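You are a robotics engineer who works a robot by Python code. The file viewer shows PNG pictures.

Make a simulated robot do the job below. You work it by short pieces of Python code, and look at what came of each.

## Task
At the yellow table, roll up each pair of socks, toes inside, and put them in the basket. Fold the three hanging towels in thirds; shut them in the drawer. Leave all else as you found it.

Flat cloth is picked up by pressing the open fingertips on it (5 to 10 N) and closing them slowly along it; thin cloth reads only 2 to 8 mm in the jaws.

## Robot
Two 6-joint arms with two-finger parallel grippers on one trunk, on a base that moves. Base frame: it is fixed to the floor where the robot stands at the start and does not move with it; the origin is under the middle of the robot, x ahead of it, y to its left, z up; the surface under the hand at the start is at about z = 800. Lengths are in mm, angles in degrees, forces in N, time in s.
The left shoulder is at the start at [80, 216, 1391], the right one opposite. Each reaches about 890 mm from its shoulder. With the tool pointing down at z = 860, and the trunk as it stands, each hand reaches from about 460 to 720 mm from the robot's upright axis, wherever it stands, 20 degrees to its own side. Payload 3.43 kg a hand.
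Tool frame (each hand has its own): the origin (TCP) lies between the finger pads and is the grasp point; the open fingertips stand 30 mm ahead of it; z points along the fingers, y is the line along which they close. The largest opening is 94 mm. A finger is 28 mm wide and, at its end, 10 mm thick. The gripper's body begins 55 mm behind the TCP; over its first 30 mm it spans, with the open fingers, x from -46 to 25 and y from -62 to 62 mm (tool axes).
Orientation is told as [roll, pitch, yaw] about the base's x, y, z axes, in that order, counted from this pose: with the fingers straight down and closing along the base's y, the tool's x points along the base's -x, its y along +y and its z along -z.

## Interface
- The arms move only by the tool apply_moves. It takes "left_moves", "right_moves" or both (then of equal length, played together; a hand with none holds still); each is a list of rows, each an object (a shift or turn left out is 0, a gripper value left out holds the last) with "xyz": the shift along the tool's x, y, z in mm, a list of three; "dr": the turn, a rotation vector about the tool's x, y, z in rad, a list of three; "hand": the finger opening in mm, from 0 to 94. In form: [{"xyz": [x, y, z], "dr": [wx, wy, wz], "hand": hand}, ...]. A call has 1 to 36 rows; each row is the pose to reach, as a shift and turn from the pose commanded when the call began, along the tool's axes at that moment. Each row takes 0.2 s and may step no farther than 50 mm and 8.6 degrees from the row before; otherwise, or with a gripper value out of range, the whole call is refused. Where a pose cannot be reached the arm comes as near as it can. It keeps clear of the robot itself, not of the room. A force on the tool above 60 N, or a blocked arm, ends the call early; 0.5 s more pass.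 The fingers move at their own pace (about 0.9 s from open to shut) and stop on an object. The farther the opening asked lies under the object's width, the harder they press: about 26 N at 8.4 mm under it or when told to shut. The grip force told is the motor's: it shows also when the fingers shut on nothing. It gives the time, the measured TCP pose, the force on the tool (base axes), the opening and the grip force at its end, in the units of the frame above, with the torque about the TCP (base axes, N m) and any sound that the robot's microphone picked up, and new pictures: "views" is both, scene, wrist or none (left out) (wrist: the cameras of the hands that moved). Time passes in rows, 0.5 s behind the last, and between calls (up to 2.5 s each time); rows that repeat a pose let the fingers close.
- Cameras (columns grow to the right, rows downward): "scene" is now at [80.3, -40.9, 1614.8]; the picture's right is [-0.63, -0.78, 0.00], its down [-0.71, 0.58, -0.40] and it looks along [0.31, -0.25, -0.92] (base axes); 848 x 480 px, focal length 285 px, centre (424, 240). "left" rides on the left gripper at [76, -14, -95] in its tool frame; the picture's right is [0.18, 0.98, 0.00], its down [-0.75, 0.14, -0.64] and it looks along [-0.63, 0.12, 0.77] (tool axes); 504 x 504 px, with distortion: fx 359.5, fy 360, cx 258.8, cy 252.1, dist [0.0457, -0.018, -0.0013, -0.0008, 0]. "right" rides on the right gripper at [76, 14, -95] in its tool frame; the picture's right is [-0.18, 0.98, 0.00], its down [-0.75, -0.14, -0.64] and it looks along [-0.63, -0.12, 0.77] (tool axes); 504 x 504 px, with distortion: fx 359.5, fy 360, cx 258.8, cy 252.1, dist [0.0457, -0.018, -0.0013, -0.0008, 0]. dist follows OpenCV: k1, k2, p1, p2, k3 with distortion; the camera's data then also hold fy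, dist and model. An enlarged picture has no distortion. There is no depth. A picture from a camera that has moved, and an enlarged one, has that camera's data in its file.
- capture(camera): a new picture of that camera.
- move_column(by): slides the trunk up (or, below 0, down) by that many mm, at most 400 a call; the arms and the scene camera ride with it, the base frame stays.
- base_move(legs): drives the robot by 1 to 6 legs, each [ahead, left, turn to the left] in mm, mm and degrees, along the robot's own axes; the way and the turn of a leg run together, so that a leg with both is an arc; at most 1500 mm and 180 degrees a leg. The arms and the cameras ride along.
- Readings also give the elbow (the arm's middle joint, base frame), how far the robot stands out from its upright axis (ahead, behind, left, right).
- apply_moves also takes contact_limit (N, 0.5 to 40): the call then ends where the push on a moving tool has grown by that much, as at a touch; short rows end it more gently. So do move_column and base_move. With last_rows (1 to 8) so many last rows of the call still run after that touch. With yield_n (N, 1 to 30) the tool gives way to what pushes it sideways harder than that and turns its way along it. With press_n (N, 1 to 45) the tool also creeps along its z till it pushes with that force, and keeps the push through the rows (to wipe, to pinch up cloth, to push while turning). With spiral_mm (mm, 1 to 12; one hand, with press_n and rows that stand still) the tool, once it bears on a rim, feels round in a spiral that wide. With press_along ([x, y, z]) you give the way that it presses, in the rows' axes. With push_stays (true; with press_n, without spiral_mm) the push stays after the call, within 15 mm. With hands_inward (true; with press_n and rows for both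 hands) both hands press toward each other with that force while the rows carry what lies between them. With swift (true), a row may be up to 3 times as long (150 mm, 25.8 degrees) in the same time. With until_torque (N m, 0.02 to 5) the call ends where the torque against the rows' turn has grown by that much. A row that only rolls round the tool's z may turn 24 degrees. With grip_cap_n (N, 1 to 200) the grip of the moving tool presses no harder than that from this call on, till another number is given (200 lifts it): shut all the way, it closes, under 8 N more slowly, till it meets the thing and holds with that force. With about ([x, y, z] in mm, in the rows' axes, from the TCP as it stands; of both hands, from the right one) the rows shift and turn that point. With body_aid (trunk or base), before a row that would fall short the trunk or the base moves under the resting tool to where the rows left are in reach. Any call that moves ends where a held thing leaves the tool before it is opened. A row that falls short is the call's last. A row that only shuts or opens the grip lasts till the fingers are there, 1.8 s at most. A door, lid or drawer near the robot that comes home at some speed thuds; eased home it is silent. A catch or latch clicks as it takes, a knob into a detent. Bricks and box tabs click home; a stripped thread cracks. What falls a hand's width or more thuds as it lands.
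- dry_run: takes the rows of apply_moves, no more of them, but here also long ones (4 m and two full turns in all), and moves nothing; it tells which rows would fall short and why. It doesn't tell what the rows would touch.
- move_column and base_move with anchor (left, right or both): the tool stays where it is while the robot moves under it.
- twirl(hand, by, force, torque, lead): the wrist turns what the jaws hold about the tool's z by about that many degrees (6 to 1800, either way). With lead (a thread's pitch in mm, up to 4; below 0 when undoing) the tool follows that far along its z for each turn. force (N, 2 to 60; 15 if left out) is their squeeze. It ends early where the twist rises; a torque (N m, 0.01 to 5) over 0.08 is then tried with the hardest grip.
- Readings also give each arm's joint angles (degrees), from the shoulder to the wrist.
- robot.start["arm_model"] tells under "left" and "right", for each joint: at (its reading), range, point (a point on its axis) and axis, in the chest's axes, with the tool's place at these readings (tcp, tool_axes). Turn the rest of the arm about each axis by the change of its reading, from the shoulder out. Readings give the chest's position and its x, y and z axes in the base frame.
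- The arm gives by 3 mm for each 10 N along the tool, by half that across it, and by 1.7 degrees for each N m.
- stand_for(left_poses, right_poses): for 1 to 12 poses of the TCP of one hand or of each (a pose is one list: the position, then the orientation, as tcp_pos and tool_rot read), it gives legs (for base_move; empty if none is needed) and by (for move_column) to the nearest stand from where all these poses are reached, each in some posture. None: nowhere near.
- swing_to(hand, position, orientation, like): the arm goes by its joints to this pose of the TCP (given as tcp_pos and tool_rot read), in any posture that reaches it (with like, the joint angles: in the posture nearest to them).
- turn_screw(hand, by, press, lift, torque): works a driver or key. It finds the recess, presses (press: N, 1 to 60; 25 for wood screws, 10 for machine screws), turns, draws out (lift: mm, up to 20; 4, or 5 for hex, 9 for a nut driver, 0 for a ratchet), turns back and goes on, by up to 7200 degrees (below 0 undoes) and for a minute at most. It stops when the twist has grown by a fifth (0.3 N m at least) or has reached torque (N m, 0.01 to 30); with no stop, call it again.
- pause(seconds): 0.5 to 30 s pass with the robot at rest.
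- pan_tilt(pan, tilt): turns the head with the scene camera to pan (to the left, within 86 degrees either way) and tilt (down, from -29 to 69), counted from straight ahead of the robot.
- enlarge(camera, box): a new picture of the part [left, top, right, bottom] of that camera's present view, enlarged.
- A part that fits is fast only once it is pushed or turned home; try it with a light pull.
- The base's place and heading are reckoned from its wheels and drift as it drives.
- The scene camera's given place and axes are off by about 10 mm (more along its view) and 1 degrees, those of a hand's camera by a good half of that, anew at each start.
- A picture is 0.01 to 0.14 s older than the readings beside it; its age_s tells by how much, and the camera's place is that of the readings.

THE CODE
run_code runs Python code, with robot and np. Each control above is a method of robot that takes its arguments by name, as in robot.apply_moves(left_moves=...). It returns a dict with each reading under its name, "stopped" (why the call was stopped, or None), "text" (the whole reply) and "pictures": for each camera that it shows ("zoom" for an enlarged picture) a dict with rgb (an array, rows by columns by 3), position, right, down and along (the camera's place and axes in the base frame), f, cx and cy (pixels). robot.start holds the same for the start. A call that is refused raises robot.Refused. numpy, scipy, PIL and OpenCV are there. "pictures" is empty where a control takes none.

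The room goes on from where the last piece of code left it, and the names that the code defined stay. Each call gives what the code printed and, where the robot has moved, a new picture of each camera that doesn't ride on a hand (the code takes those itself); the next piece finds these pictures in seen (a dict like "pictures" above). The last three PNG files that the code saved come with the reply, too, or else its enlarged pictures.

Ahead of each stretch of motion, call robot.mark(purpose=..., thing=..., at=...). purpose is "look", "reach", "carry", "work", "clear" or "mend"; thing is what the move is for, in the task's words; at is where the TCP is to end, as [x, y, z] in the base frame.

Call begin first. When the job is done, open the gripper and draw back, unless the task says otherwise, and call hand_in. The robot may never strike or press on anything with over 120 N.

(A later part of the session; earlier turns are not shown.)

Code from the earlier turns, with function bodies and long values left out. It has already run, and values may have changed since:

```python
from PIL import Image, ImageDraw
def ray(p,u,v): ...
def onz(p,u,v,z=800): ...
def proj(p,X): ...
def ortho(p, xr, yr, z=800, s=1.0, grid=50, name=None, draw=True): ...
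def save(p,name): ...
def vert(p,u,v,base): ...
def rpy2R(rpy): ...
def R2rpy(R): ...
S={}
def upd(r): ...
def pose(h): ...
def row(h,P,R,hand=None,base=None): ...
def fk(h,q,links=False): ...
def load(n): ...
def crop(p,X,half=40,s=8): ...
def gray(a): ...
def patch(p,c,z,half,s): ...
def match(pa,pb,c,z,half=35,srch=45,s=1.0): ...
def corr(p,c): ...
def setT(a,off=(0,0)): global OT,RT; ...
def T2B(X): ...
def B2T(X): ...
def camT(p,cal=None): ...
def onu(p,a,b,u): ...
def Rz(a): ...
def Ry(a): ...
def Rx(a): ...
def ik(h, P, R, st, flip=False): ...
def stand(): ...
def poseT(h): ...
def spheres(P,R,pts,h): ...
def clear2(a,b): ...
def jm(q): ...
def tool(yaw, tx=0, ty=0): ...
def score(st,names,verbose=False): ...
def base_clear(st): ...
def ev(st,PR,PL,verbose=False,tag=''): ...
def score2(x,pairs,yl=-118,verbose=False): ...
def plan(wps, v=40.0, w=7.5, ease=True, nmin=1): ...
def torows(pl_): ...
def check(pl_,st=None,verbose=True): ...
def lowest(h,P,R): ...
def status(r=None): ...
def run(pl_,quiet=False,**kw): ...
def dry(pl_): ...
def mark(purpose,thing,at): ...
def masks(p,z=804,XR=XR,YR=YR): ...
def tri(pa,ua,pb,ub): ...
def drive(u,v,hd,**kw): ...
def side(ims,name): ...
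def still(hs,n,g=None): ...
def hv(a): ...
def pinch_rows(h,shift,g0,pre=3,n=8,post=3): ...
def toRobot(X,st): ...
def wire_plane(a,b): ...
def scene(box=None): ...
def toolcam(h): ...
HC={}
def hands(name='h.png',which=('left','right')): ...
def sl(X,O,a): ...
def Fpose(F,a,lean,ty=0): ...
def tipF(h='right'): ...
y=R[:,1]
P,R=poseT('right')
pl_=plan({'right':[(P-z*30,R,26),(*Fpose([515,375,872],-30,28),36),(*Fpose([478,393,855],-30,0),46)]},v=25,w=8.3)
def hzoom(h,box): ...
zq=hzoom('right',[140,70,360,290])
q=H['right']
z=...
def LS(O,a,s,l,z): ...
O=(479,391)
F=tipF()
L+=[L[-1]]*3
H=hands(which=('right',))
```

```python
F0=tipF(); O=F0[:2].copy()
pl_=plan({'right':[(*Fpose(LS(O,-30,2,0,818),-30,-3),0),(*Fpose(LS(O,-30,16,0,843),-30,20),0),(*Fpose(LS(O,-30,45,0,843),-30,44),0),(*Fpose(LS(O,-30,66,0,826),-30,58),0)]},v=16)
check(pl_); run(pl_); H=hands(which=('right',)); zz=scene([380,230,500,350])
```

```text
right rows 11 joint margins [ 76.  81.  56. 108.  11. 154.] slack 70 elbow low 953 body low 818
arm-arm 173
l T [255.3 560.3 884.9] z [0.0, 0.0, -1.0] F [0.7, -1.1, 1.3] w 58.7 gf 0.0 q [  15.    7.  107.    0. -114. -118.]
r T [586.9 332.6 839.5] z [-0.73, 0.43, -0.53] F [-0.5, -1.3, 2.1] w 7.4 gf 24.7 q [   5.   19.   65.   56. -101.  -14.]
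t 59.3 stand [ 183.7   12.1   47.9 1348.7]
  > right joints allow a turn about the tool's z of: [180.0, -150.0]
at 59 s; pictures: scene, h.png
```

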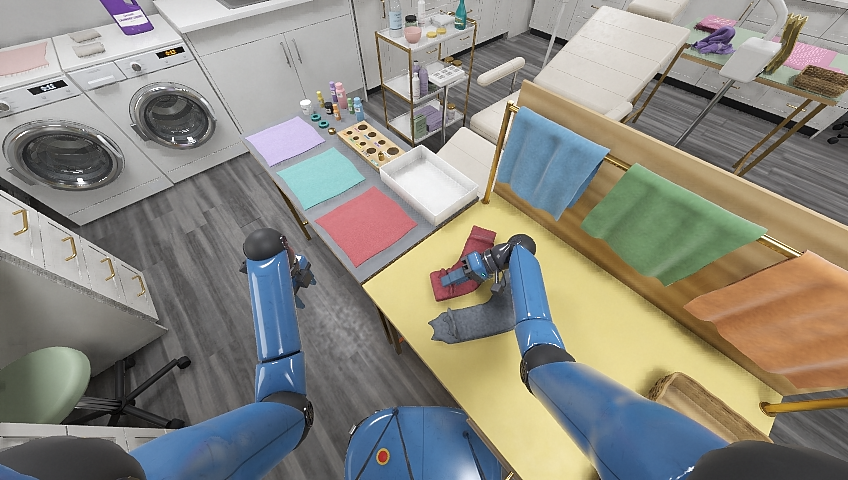

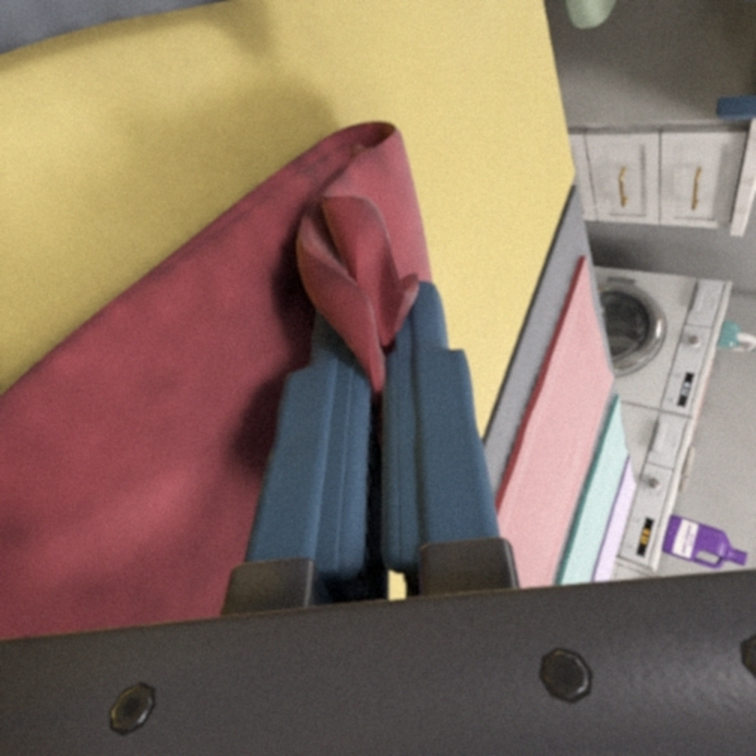

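```python
def release(g1=26,back=32):
    P,R=poseT('right'); y=R[:,1]; g0=S['right_gripper_width']; d=(g1-g0)/2
    run({'right':[(P+y*d*.5,R,(g0+g1)/2+1),(P+y*d,R,g1),(P+y*d,R,g1)]},quiet=True)
    P,R=poseT('right'); return (P-R[:,2]*back,R,g1)
mark('work','red socks',LS(O,-30,60,0,835))
w0=release()
pl_=plan({'right':[w0,(*Fpose(LS(O,-30,80,0,870),-30,28),55),(*Fpose(LS(O,-30,62,0,858),-30,0),84)]},v=25,w=8.3)
check(pl_); run(pl_); H=hands(which=('right',)); zz=scene([380,230,500,350])
def view(O,a,z=815,name='o.png',sr=(-60,180),lr=(-90,90),p=None,s=3.5):
    # top view in the roll's frame: up = rolling direction
    p=dict(p or H['right']); Rm=Rz(a); p['position']=Rm.T@(p['position']-[O[0],O[1],0])
    for k in('right','down','along'): p[k]=Rm.T@p[k]
    return ortho(p,sr,lr,z=z,s=s,grid=20,name=name)
view(O,-30)
```

```text
right rows 10 joint margins [ 86.  82.  52. 108.   4. 160.] slack 77 elbow low 956 body low 829
arm-arm 238
l T [255.4 560.4 884.8] z [0.0, 0.0, -1.0] F [1.1, -0.5, 0.9] w 58.7 gf 0.0 q [  15.    7.  107.   -0. -114. -118.]
r T [560.3 348.1 887.7] z [-0.0, 0.0, -1.0] F [-0.3, 0.3, 0.6] w 83.9 gf 0.0 q [ -21.   17.   94.    0. -111.    9.]
t 63.0 stand [ 183.8   12.3   47.9 1348.7]
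  > right joints allow a turn about the tool's z of: [160.0, -180.0]
at 63 s; pictures: scene, h.png, o.png
```

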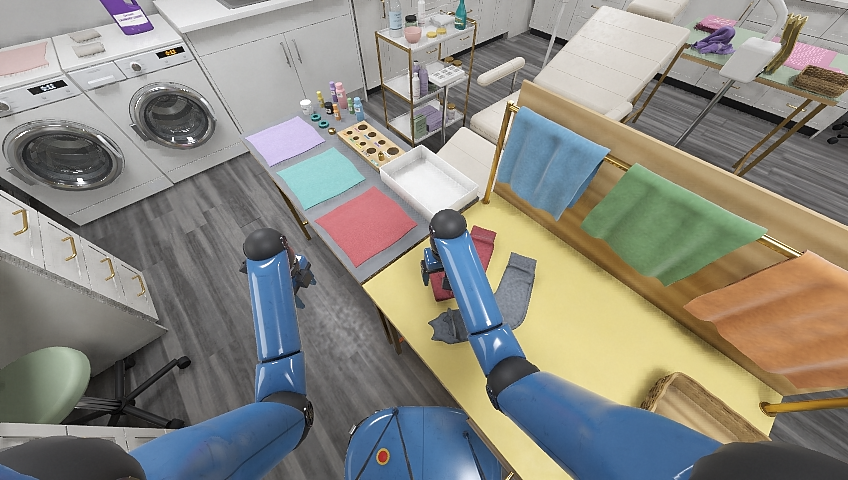

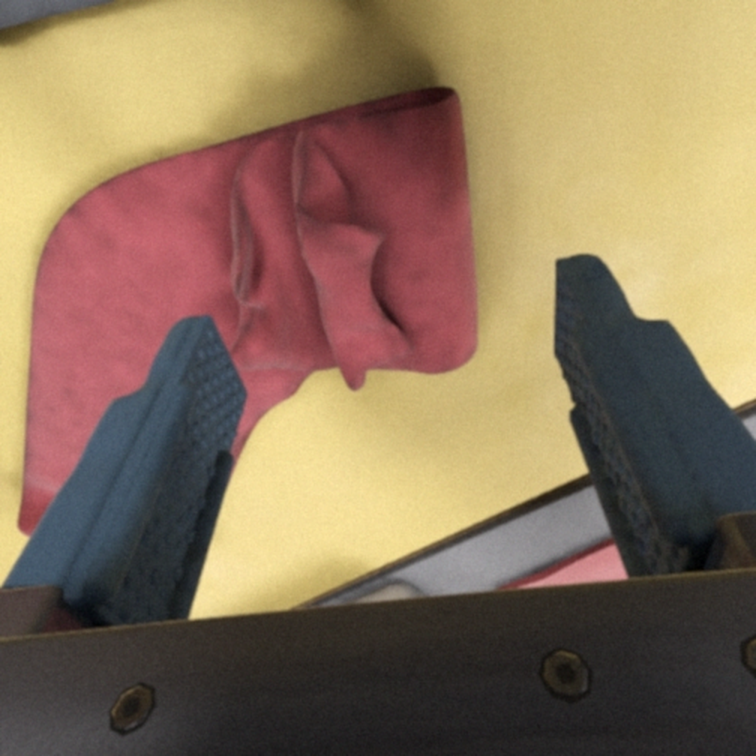

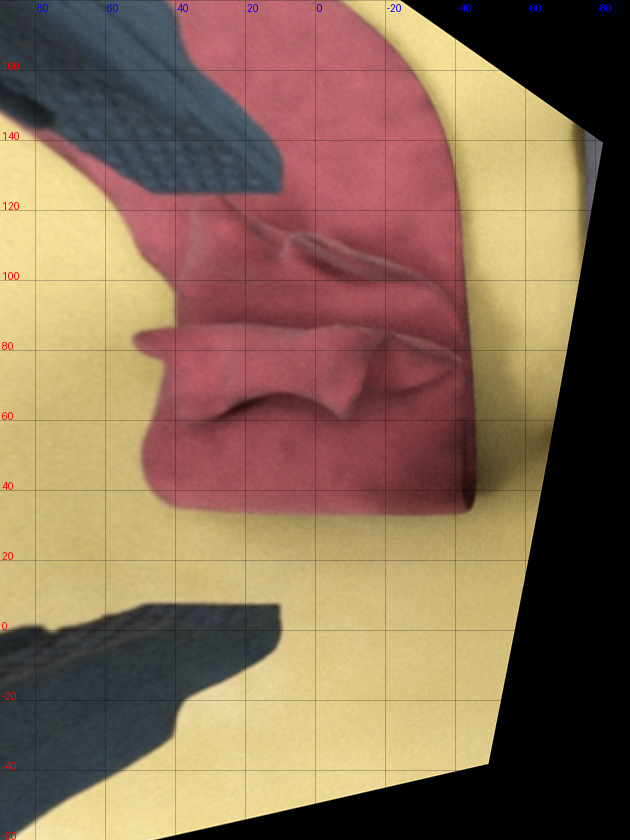

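```python
def straddle(O,a,sr,sf,l,zr,zf,zover=None):
    g=sf-sr; ln=np.degrees(np.arcsin(np.clip((zr-zf)/(g+10),-.5,.5)))
    return (*Fpose(LS(O,a,(sr+sf)/2,l,(zr+zf)/2 if zover is None else zover),a,ln),g)
run(plan({'right':[straddle(O,-30,29,122,2,806,810,838),straddle(O,-30,29,122,2,806,810)]},v=20),quiet=True)
L=[straddle(O,-30,sr,sf,2,zr,810) for sr,sf,zr in((30,114,806),(31,104,806),(32,94,806.5),(33,84,807),(34,76,807.5),(35,69,808))]
run({'right':L}); H=hands(which=('right',))
```

```text
l T [255.4 560.3 884.9] z [0.0, 0.0, -1.0] F [0.9, -0.4, 0.9] w 58.7 gf 0.1 q [  15.    7.  107.    0. -114. -118.]
r T [551.3 356.5 838.3] z [0.04, -0.03, -1.0] F [0.3, 1.6, 1.1] w 34.4 gf 0.1 q [ -24.   17.   85.   -3. -103.   11.]
t 65.9 stand [ 183.8   12.    47.9 1348.7]
  > right joints allow a turn about the tool's z of: [160.0, -180.0]
at 66 s; pictures: scene, h.png
```

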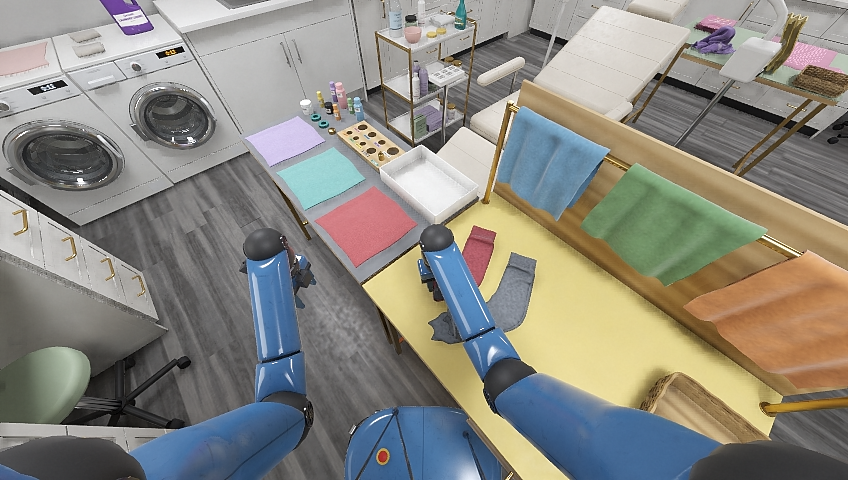

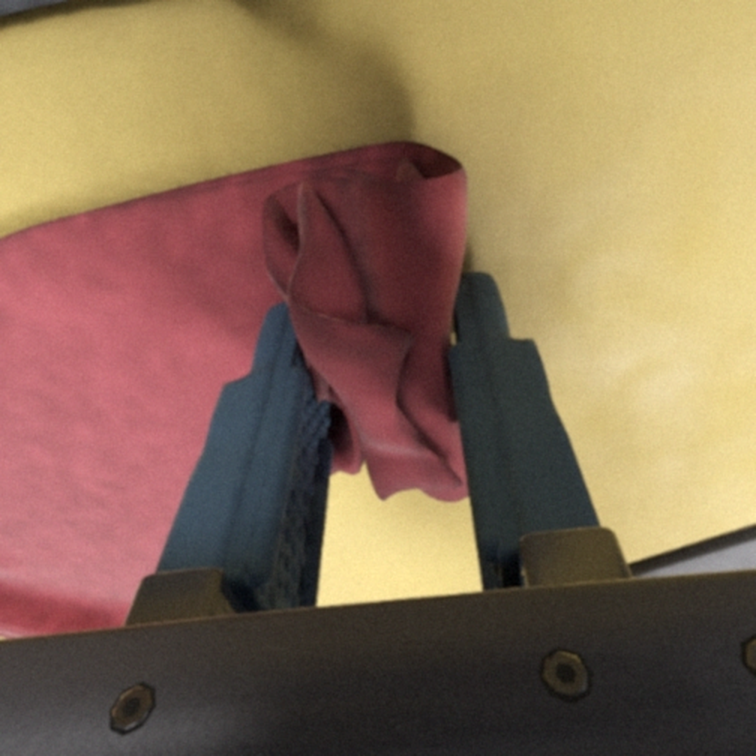

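```python
P,R=poseT('right')
run({'right':[(P,R,24),(P,R,14),(P,R,0),(P,R,0),(P,R,0)]})
H=hands(which=('right',),name='h0.png')
F0=tipF(); O=F0[:2].copy(); w=S['right_gripper_width']
pl_=plan({'right':[(*Fpose(LS(O,-30,2,0,818),-30,6),0),(*Fpose(LS(O,-30,10,0,830),-30,32),0),(*Fpose(LS(O,-30,22,0,827),-30,60),0)]},v=16)
check(pl_); run(pl_); H=hands(which=('right',)); zz=scene([380,230,500,350])
```

```text
l T [255.3 560.3 884.9] z [0.0, 0.0, -1.0] F [1.0, -0.5, 1.0] w 58.7 gf 0.1 q [  15.    7.  107.    0. -114. -118.]
r T [551.7 356.2 838.6] z [0.04, -0.03, -1.0] F [-0.1, 2.2, 1.9] w 10.4 gf 25.6 q [ -24.   17.   85.   -3. -103.   11.]
t 67.9 stand [ 183.7   12.1   47.9 1348.7]
  > left_mean force: [1.01, -0.5, 0.96]
  > right_mean force: [-0.18, 2.05, 1.59]
  > right joints allow a turn about the tool's z of: [160.0, -180.0]
right rows 10 joint margins [ 86.  81.  59. 107.  12. 156.] slack 62 elbow low 954 body low 815
arm-arm 234
l T [255.2 560.3 884.9] z [0.0, 0.0, -1.0] F [1.0, -0.5, 1.0] w 58.7 gf 0.0 q [  15.    7.  107.    0. -114. -118.]
r T [593.8 331.5 842.8] z [-0.75, 0.44, -0.5] F [0.7, -1.1, 3.3] w 9.8 gf 24.5 q [   6.   20.   63.   57. -101.  -16.]
t 70.7 stand [ 183.6   12.    47.9 1348.7]
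  > right joints allow a turn about the tool's z of: [180.0, -150.0]
at 71 s; pictures: scene, h0.png, h.png
```

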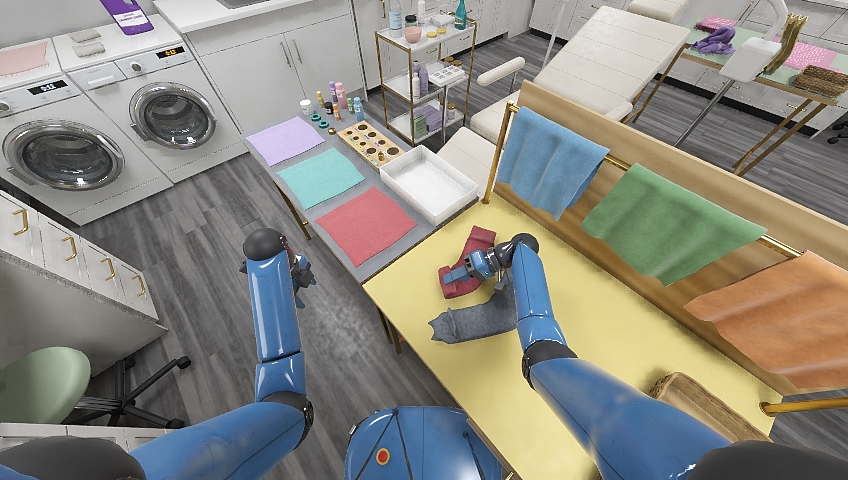

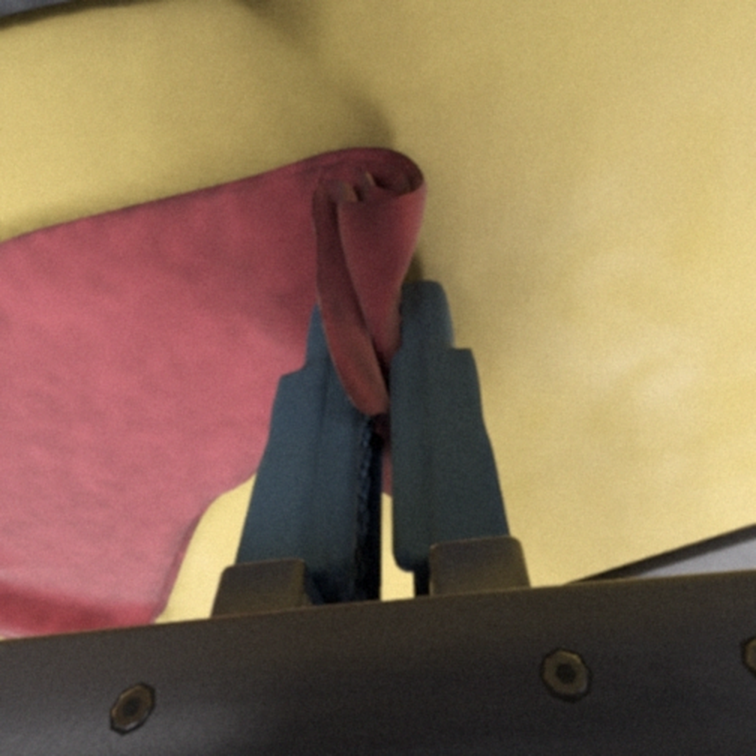

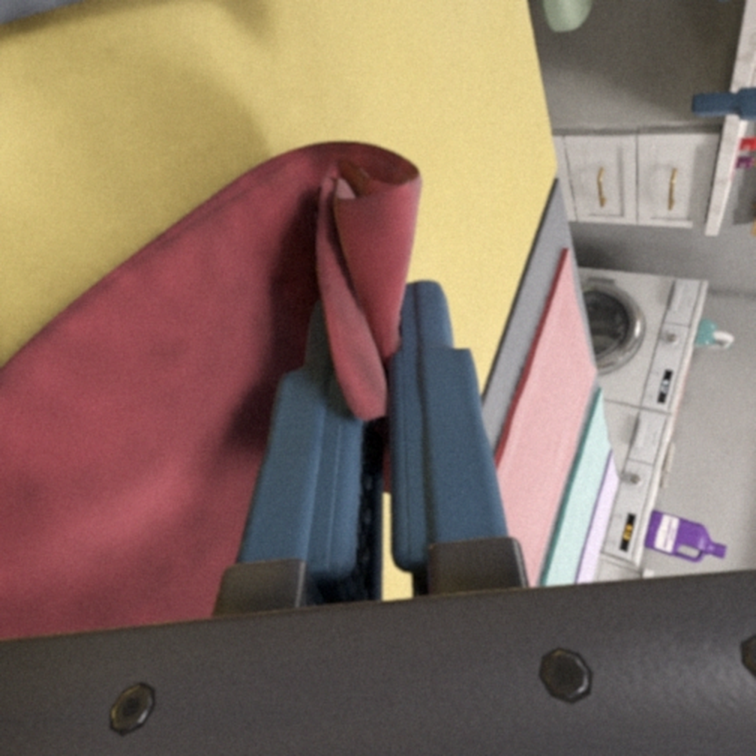

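```python
w0=release(g1=30,back=40)
pl_=plan({'right':[w0,(*Fpose(LS(O,-30,55,0,875),-28,28),55),(*Fpose(LS(O,-30,35,0,860),-24,0),80)]},v=25,w=8.3)
run(pl_); H=hands(which=('right',)); view(O,-30,sr=(-40,200))
```

```text
l T [255.4 560.4 884.9] z [0.0, 0.0, -1.0] F [1.7, -0.4, 2.0] w 58.7 gf 0.0 q [  15.    7.  107.   -0. -114. -118.]
r T [584.3 337.6 890.2] z [-0.01, 0.0, -1.0] F [-0.4, -0.2, 1.4] w 79.8 gf 0.1 q [ -18.   17.   94.    1. -112.   -1.]
t 74.2 stand [ 183.8   12.1   47.9 1348.7]
  > right joints allow a turn about the tool's z of: [170.0, -170.0]
at 74 s; pictures: scene, h.png, o.png
```

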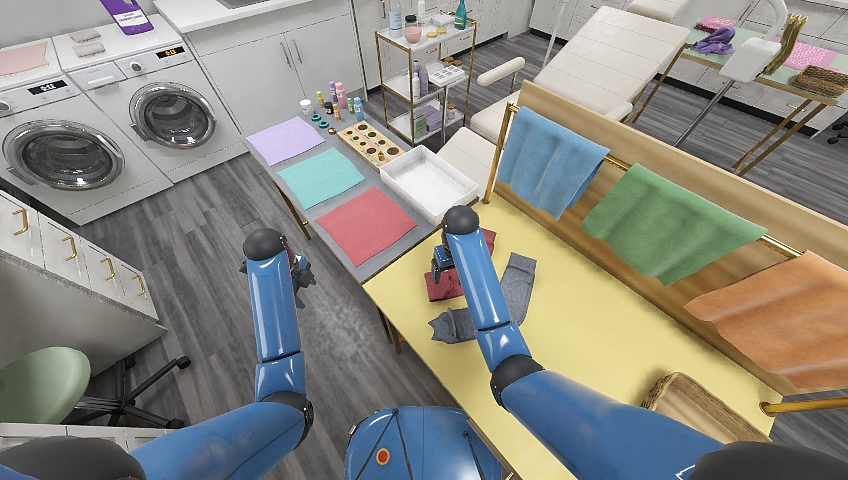

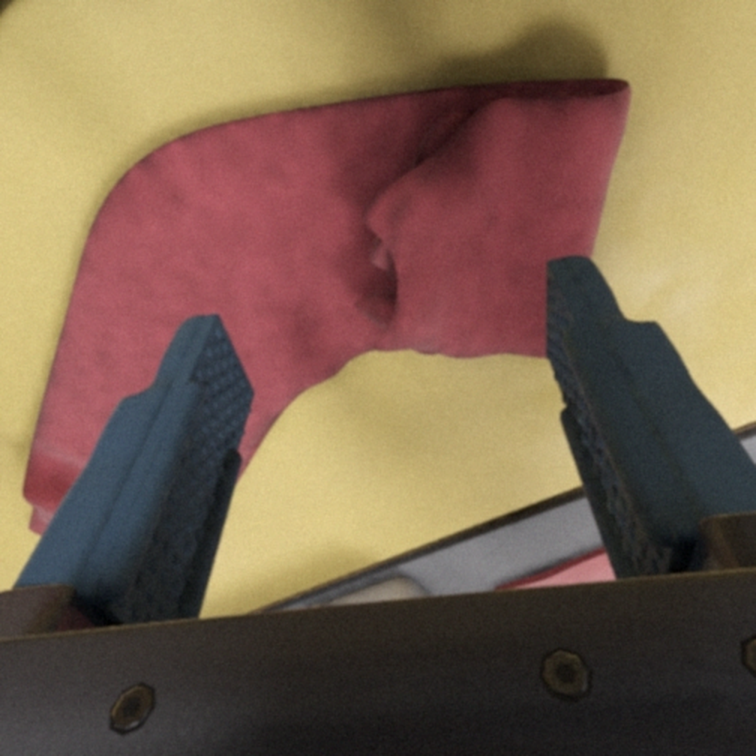

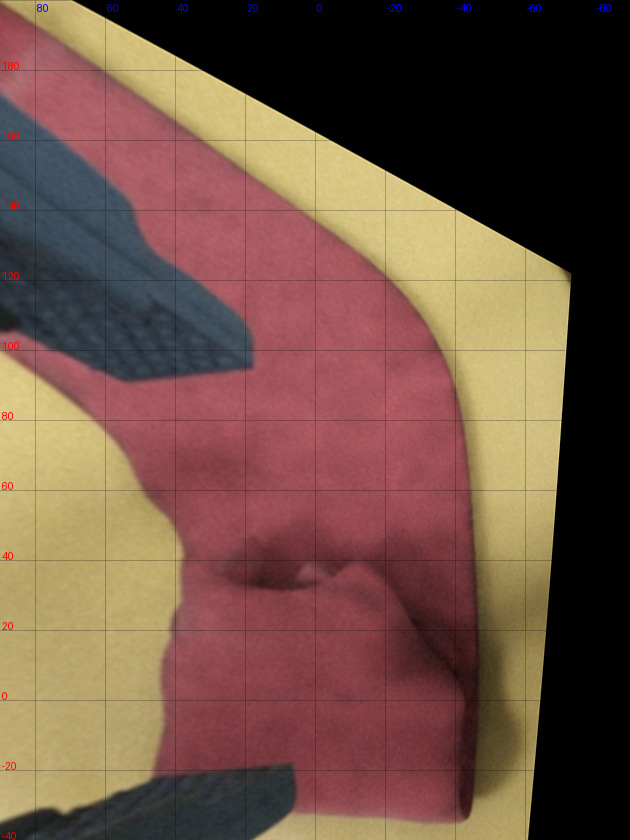

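```python
mark('mend','red socks',LS(O,-30,-8,0,835))
run(plan({'right':[straddle(O,-30,-39,0,0,803,811,836),straddle(O,-30,-39,0,0,803,811)]},v=22),quiet=True)
L=[straddle(O,-30,sr,0,0,803,zf) for sr,zf in((-33,810.5),(-26,810),(-19,809.5),(-13,809))]
P,R,_=straddle(O,-30,-8,0,0,803.5,808.5); L+=[(P,R,0)]*4
run({'right':L}); H=hands(which=('right',))
```

```text
l T [255.1 560.1 885. ] z [0.0, 0.0, -1.0] F [0.6, -1.0, 2.4] w 58.7 gf 0.0 q [  15.    7.  107.    0. -114. -118.]
r T [541.8 361.6 835.6] z [0.24, -0.13, -0.96] F [-2.1, 1.9, 3.2] w 7.6 gf 10.5 q [ -30.   19.   80.  -16. -104.   15.]
t 77.5 stand [ 183.3   11.9   47.9 1348.7]
  > left_mean force: [0.56, -0.92, 2.4]
  > right_mean force: [-2.25, 1.89, 3.21]
  > right joints allow a turn about the tool's z of: [150.0, -180.0]
at 78 s; pictures: scene, h.png
```

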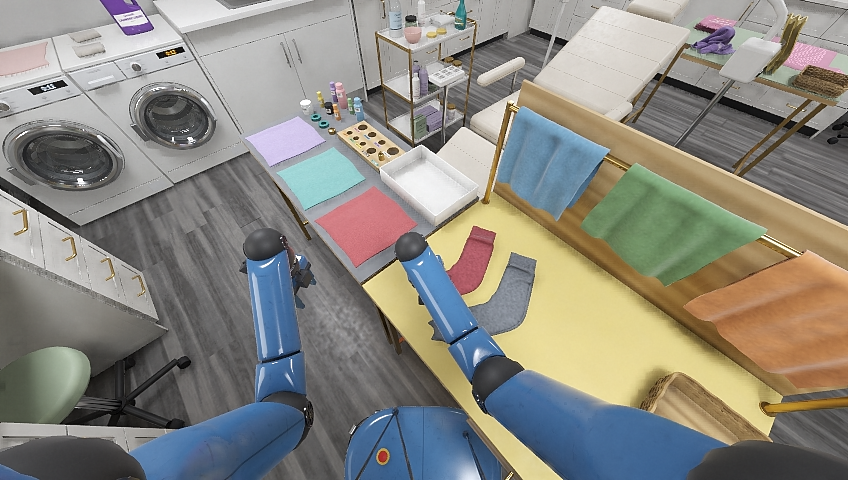

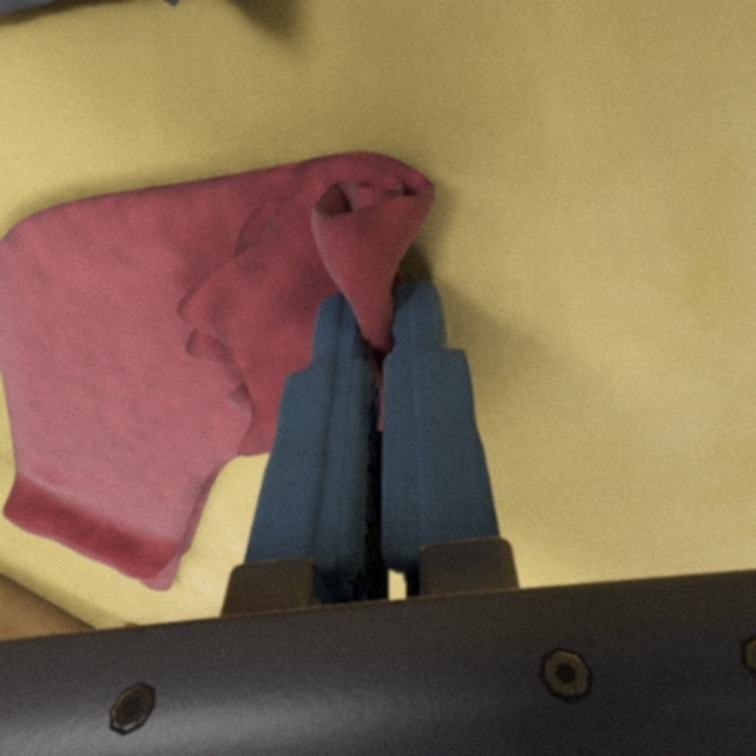

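```python
F0=tipF(); print(F0)
mark('work','red socks',[480,412,850])
Fd=F0+hv(142)*85; Fd[2]=818
pl_=plan({'right':[(*Fpose(F0+hv(142)*6+[0,0,10],-31,-14),0),(*Fpose(Fd,-42,-10),0)]},v=18)
check(pl_); run(pl_); H=hands(which=('right',)); zz=scene([370,210,550,370])
side([ortho(zz,(380,900),(100,520),z=808,s=1.5),view(tipF(),-42,z=808,sr=(-40,260),lr=(-90,150),s=2.6,name=None)],'o.png')
```

```text
[549.1 357.6 806.8]
right rows 6 joint margins [ 71.  85.  65. 150.   9. 138.] slack 89 elbow low 964 body low 883
arm-arm 129
l T [255.3 560.4 884.9] z [0.0, 0.0, -1.0] F [-0.4, 0.3, 1.4] w 58.7 gf 0.0 q [  15.    7.  107.    0. -114. -118.]
r T [478.4 413.1 846.1] z [0.13, -0.11, -0.99] F [0.5, 0.4, 0.7] w 7.4 gf 10.3 q [ -36.   26.   72.   -8. -104.   34.]
t 79.1 stand [ 183.7   12.2   47.9 1348.7]
  > right joints allow a turn about the tool's z of: [130.0, -200.0]
at 81 s; pictures: scene, h.png, o.png
```

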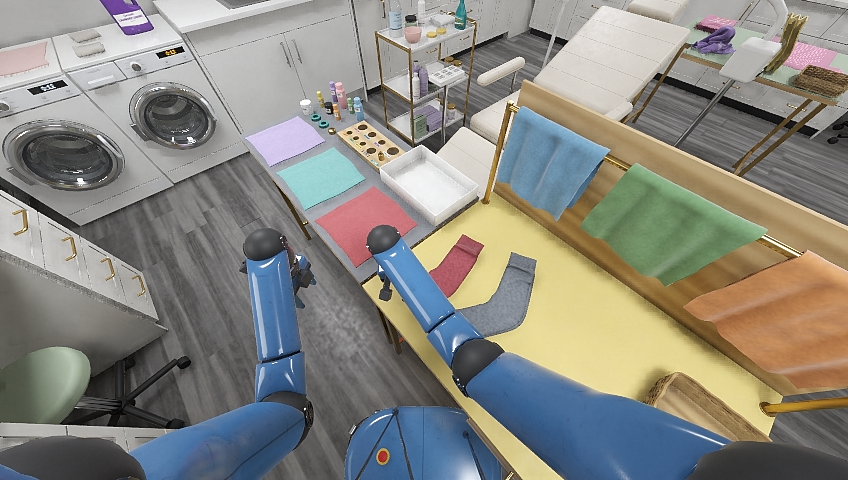

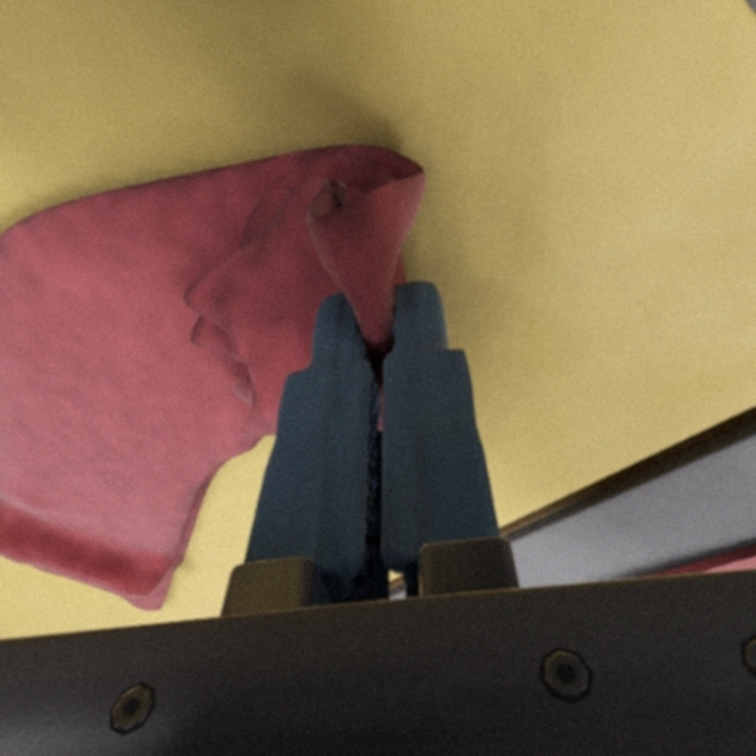

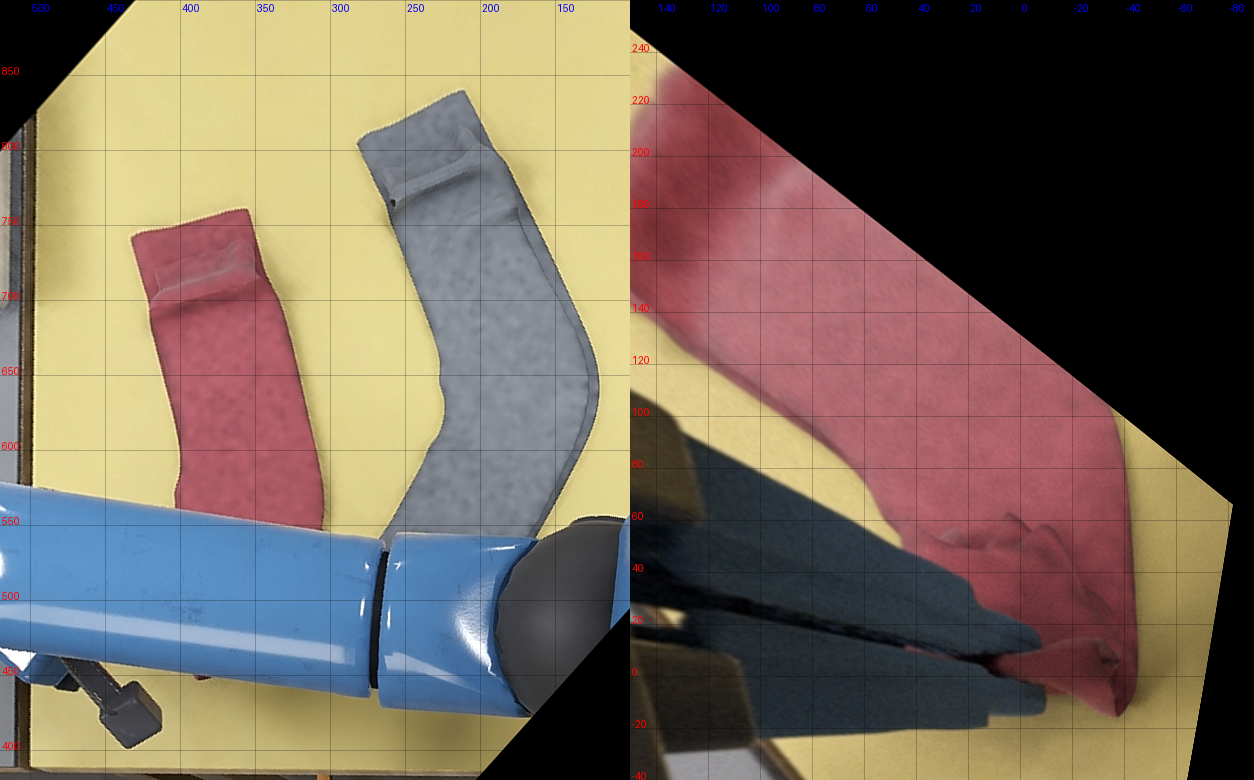

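```python
F0=tipF(); O=F0[:2].copy()
pl_=plan({'right':[(*Fpose(LS(O,-28,18,0,846),-38,8),0),(*Fpose(LS(O,-28,50,0,856),-29,30),0),(*Fpose(LS(O,-28,80,0,846),-19,48),0),(*Fpose(LS(O,-28,97,0,828),-14,57),0)]},v=16)
check(pl_); run(pl_); H=hands(which=('right',)); zz=scene([380,230,500,350])
```

```text
right rows 12 joint margins [ 73.  84.  40. 114.   9. 140.] slack 22 elbow low 960 body low 822
arm-arm 136
l T [255.4 560.2 884.9] z [0.0, 0.0, -1.0] F [1.1, -1.3, 1.9] w 58.7 gf 0.1 q [  15.    7.  107.    0. -114. -118.]
r T [592.5 358.3 845.5] z [-0.81, 0.2, -0.55] F [-0.7, -1.0, 3.3] w 7.3 gf 10.6 q [   1.   34.   43.   49. -105.  -28.]
t 85.1 stand [ 183.7   12.    47.9 1348.7]
  > right joints allow a turn about the tool's z of: [200.0, -140.0]
at 85 s; pictures: scene, h.png
```

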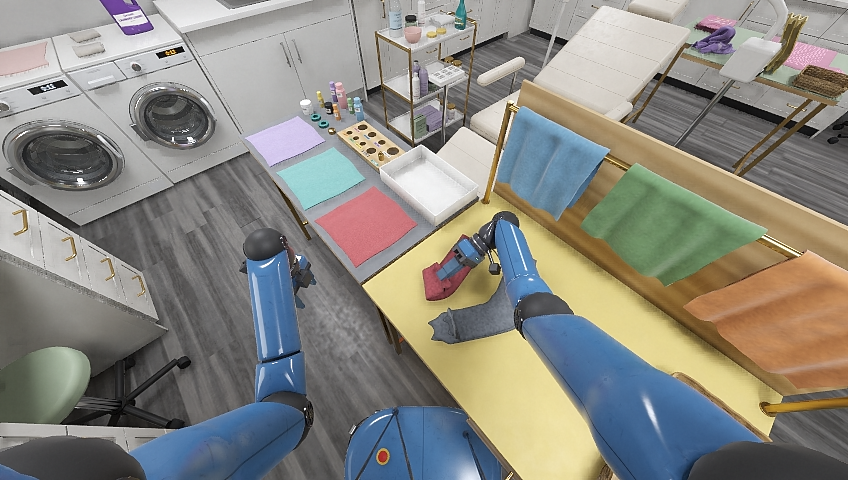

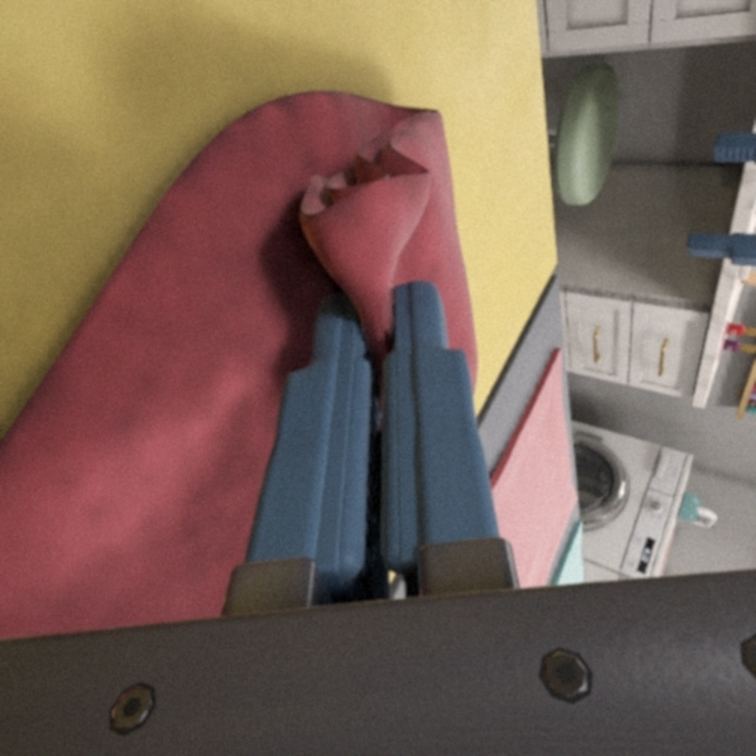

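```python
def release2(a,g1=26,fwd=34,lean2=45):
    P,R=poseT('right'); y=R[:,1]; g0=S['right_gripper_width']; d=(g1-g0)/2
    run({'right':[(P+y*d*.5,R,(g0+g1)/2+1),(P+y*d,R,g1),(P+y*d,R,g1)]},quiet=True)
    F=tipF(); F2=F+hv(a)*fwd; F2[2]-=1
    return F2,(*Fpose(F2,a,lean2),g1)
F2,w0=release2(-14)
O=F2[:2]-hv(-14)[:2]*34
pl_=plan({'right':[w0,(*Fpose(LS(O,-14,36,0,858),-14,25),45),(*Fpose(LS(O,-14,-5,0,858),-14,0),70)]},v=25,w=8.3)
check(pl_); run(pl_); H=hands(which=('right',)); view(O,-14,sr=(-80,160),lr=(-100,100))
```

```text
right rows 8 joint margins [ 85.  86.  47. 118.   4. 147.] slack 33 elbow low 965 body low 836
arm-arm 226
l T [255.5 560.5 884.8] z [0.0, 0.0, -1.0] F [0.5, -0.3, 2.7] w 58.7 gf 0.1 q [  15.    7.  107.   -0. -114. -118.]
r T [559.2 366.6 888.5] z [0.0, 0.0, -1.0] F [0.8, 0.5, 0.4] w 70.6 gf 0.0 q [ -22.   20.   90.   -0. -110.   -6.]
t 88.2 stand [ 183.9   12.3   47.9 1348.7]
  > right joints allow a turn about the tool's z of: [170.0, -160.0]
at 88 s; pictures: scene, h.png, o.png
```

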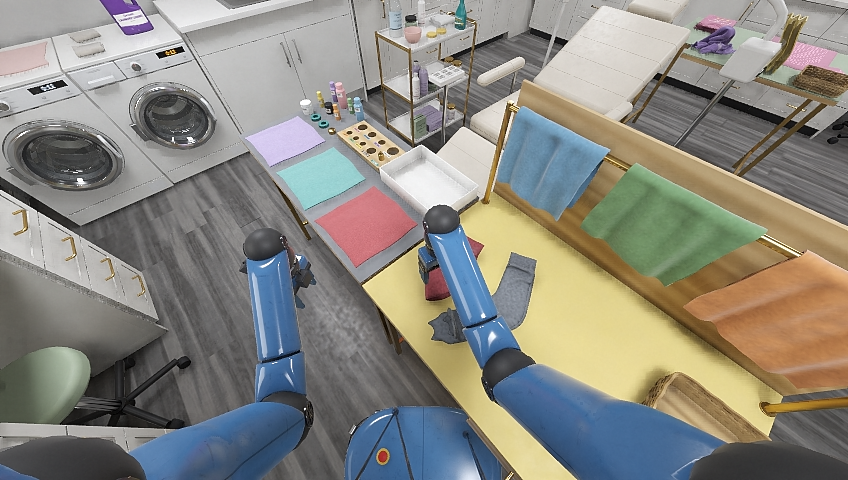

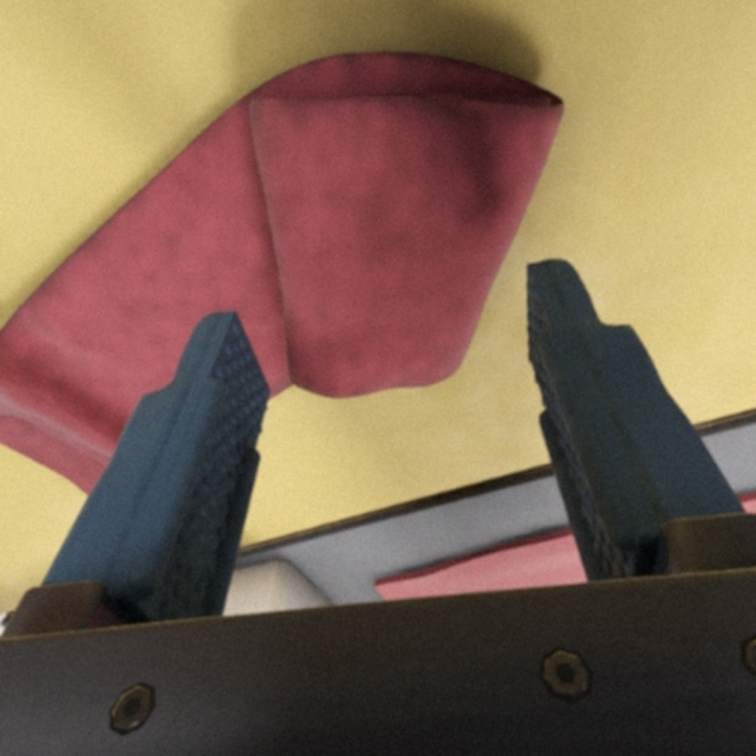

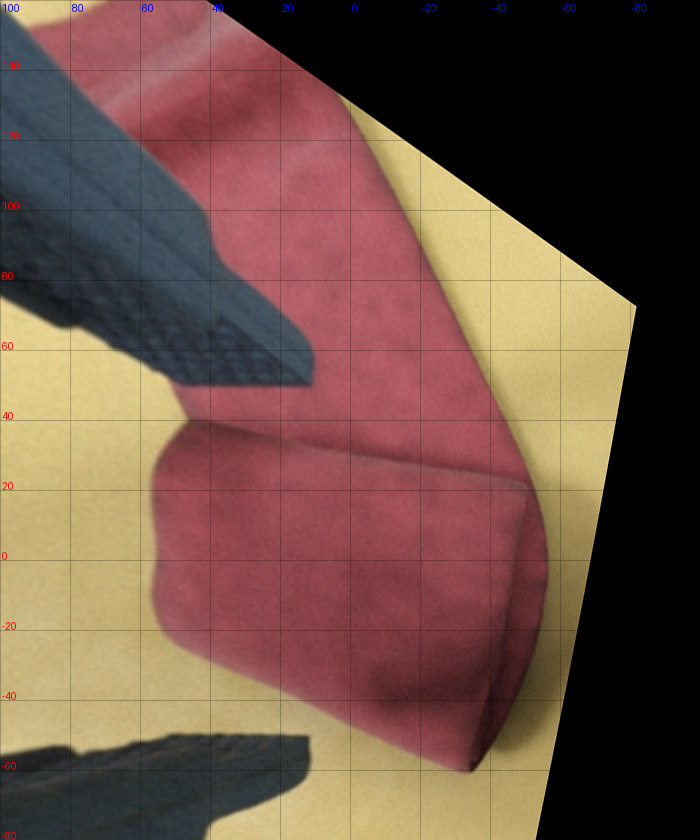

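```python
O=LS(O,-14,-8,2,0)[:2]; a=-31
mark('work','red socks',LS(O,a,-25,0,838))
run(plan({'right':[straddle(O,a,-45,45,0,806,810.5,842),straddle(O,a,-45,45,0,806,810.5)]},v=22),quiet=True)
L=[straddle(O,a,sr,sf,0,zr,810.5) for sr,sf,zr in((-43,37,806),(-41,28,806),(-39,20,806.5),(-37,13,807),(-35,7,807.5))]
run({'right':L}); H=hands(which=('right',))
```

```text
l T [255.3 560.3 884.9] z [0.0, 0.0, -1.0] F [0.5, -0.3, 2.7] w 58.7 gf 0.1 q [  15.    7.  107.    0. -114. -118.]
r T [542.1 377.6 839.2] z [0.05, -0.03, -1.0] F [-0.2, 0.5, 0.7] w 43.1 gf 0.3 q [ -26.   20.   81.   -4. -102.   14.]
t 91.5 stand [ 183.8   12.    47.9 1348.6]
  > right joints allow a turn about the tool's z of: [150.0, -180.0]
at 92 s; pictures: scene, h.png
```

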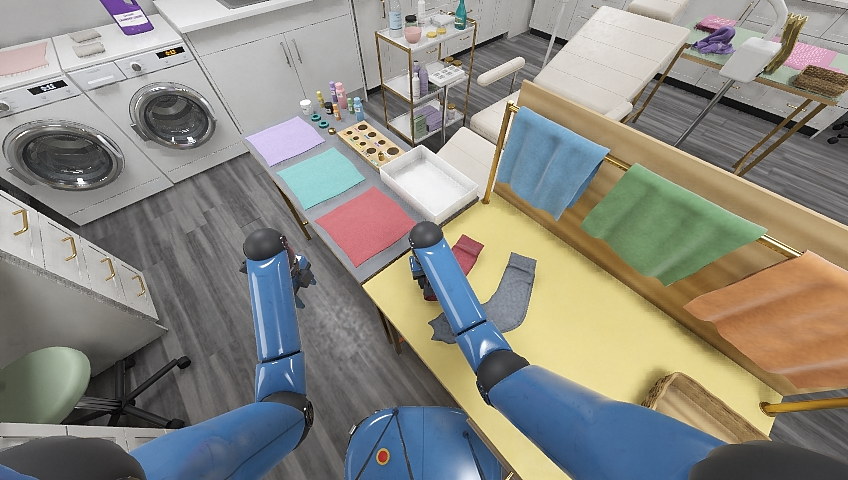

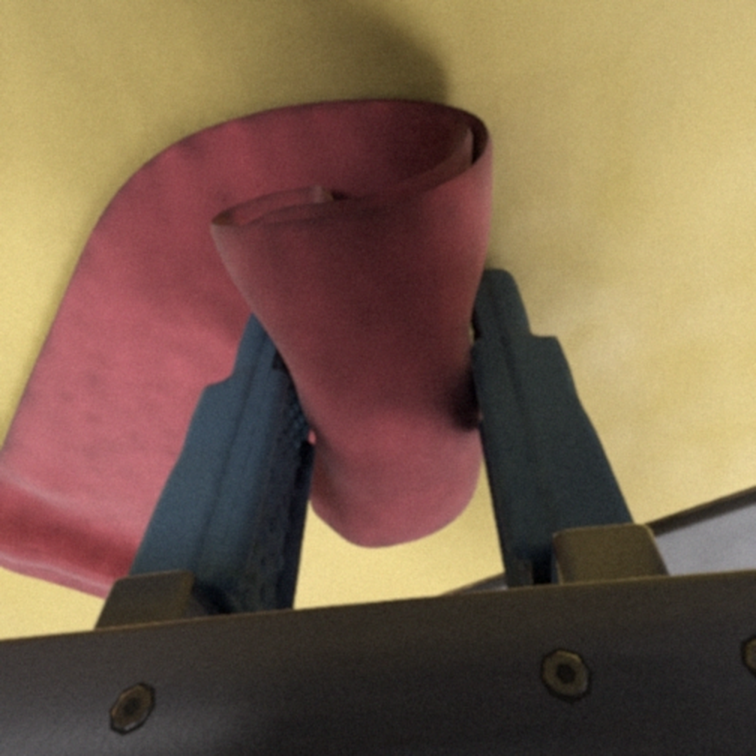

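```python
zq=hzoom('right',[110,50,370,380]); Image.fromarray(zq['rgb']).resize((1008,1008),Image.LANCZOS).save('z.png')
zz=scene([390,240,480,320]); Image.fromarray(zz['rgb']).save('z2.png')
def onl(p,uv,O,a,l):
    o,d=ray(p,*uv); n=hv(a+90); t=((LS(O,a,0,l,0)-o)@n)/(d@n); X=o+t*d; return np.r_[sl(X,O,a)[0],X[2]].round(0)
for uv in((213,222),(330,192),(400,195),(490,145),(440,103),(330,100)): print(uv,[onl(H['right'],np.array(uv)/1.5,O,a,l).tolist() for l in(-50,-44,-38)])
```

```text
(213, 222) [[-1.0, 848.0], [7.0, 832.0], [15.0, 816.0]]
(330, 192) [[-19.0, 843.0], [-15.0, 826.0], [-10.0, 809.0]]
(400, 195) [[-30.0, 849.0], [-28.0, 833.0], [-26.0, 817.0]]
(490, 145) [[-44.0, 834.0], [-45.0, 815.0], [-46.0, 796.0]]
(440, 103) [[-36.0, 803.0], [-36.0, 777.0], [-35.0, 751.0]]
(330, 100) [[-9.0, 781.0], [-3.0, 750.0], [3.0, 720.0]]
at 92 s; pictures: z.png, z2.png
```

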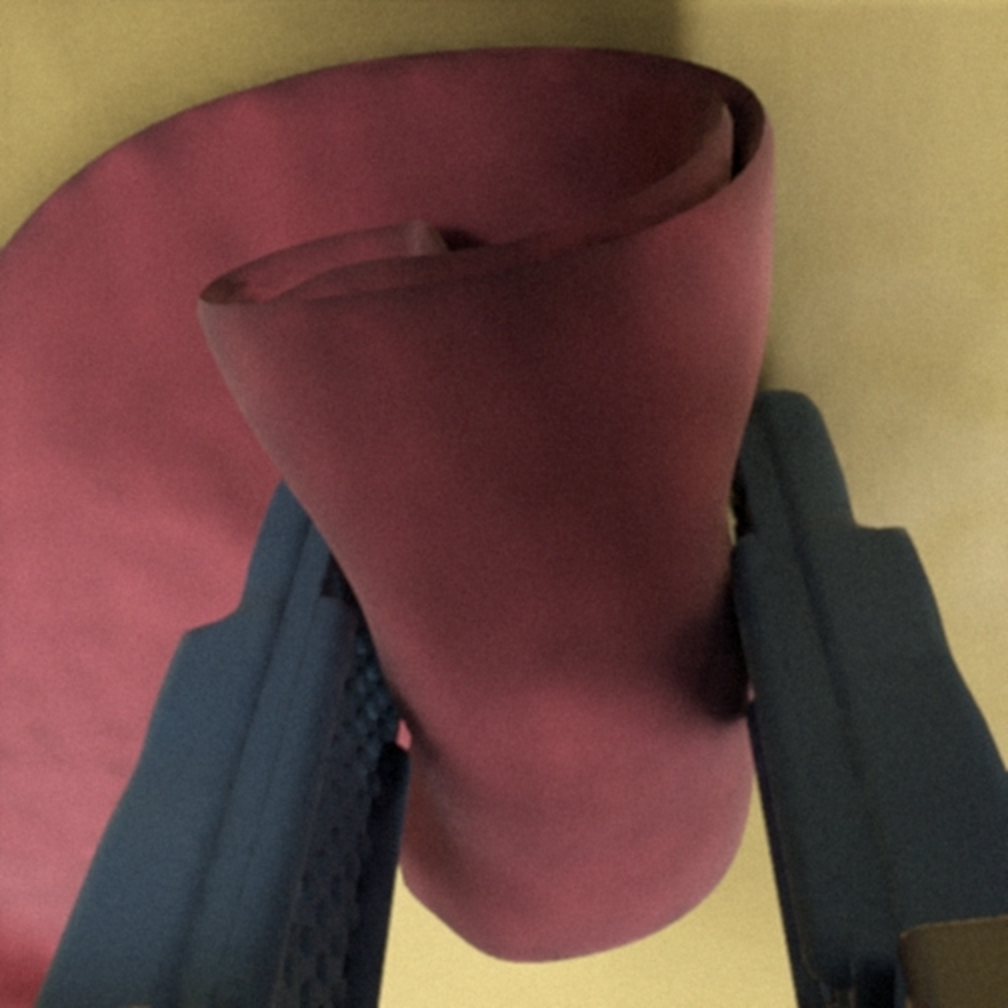

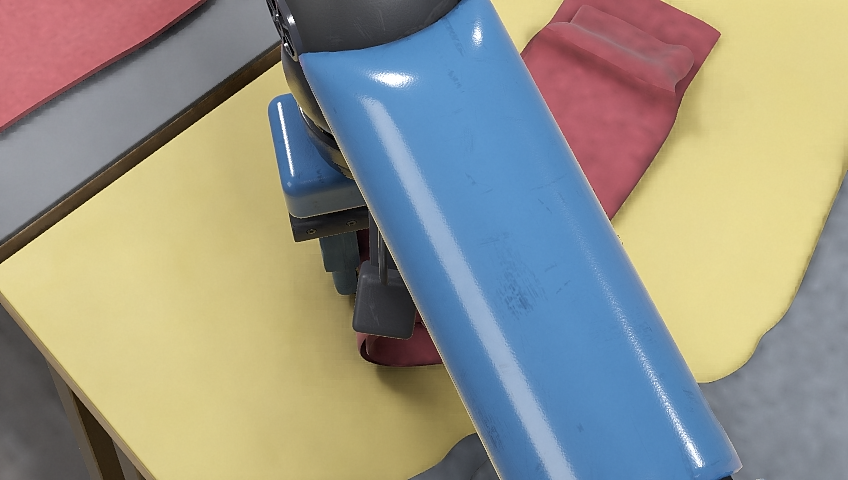

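```python
L=[straddle(O,a,sr,sf,0,zr,810.5) for sr,sf,zr in((-33,1,808),(-31,-5,808.5),(-29,-11,809))]
P,R,_=straddle(O,a,-26,-14,0,809.5,810.5); L+=[(P,R,0)]*4
run({'right':L}); H=hands(which=('right',))
```

```text
l T [255.3 560.3 884.9] z [0.0, 0.0, -1.0] F [0.5, -0.4, 2.7] w 58.7 gf 0.2 q [  15.    7.  107.    0. -114. -118.]
r T [538.1 379.9 839.8] z [0.03, -0.02, -1.0] F [-0.3, 0.6, 0.5] w 15.1 gf 25.6 q [ -26.   20.   81.   -2. -102.   15.]
t 93.8 stand [ 183.7   12.1   47.9 1348.7]
  > left_mean force: [0.52, -0.37, 2.7]
  > right_mean force: [-0.31, 0.22, 0.44]
  > right joints allow a turn about the tool's z of: [150.0, -180.0]
at 94 s; pictures: scene, h.png
```

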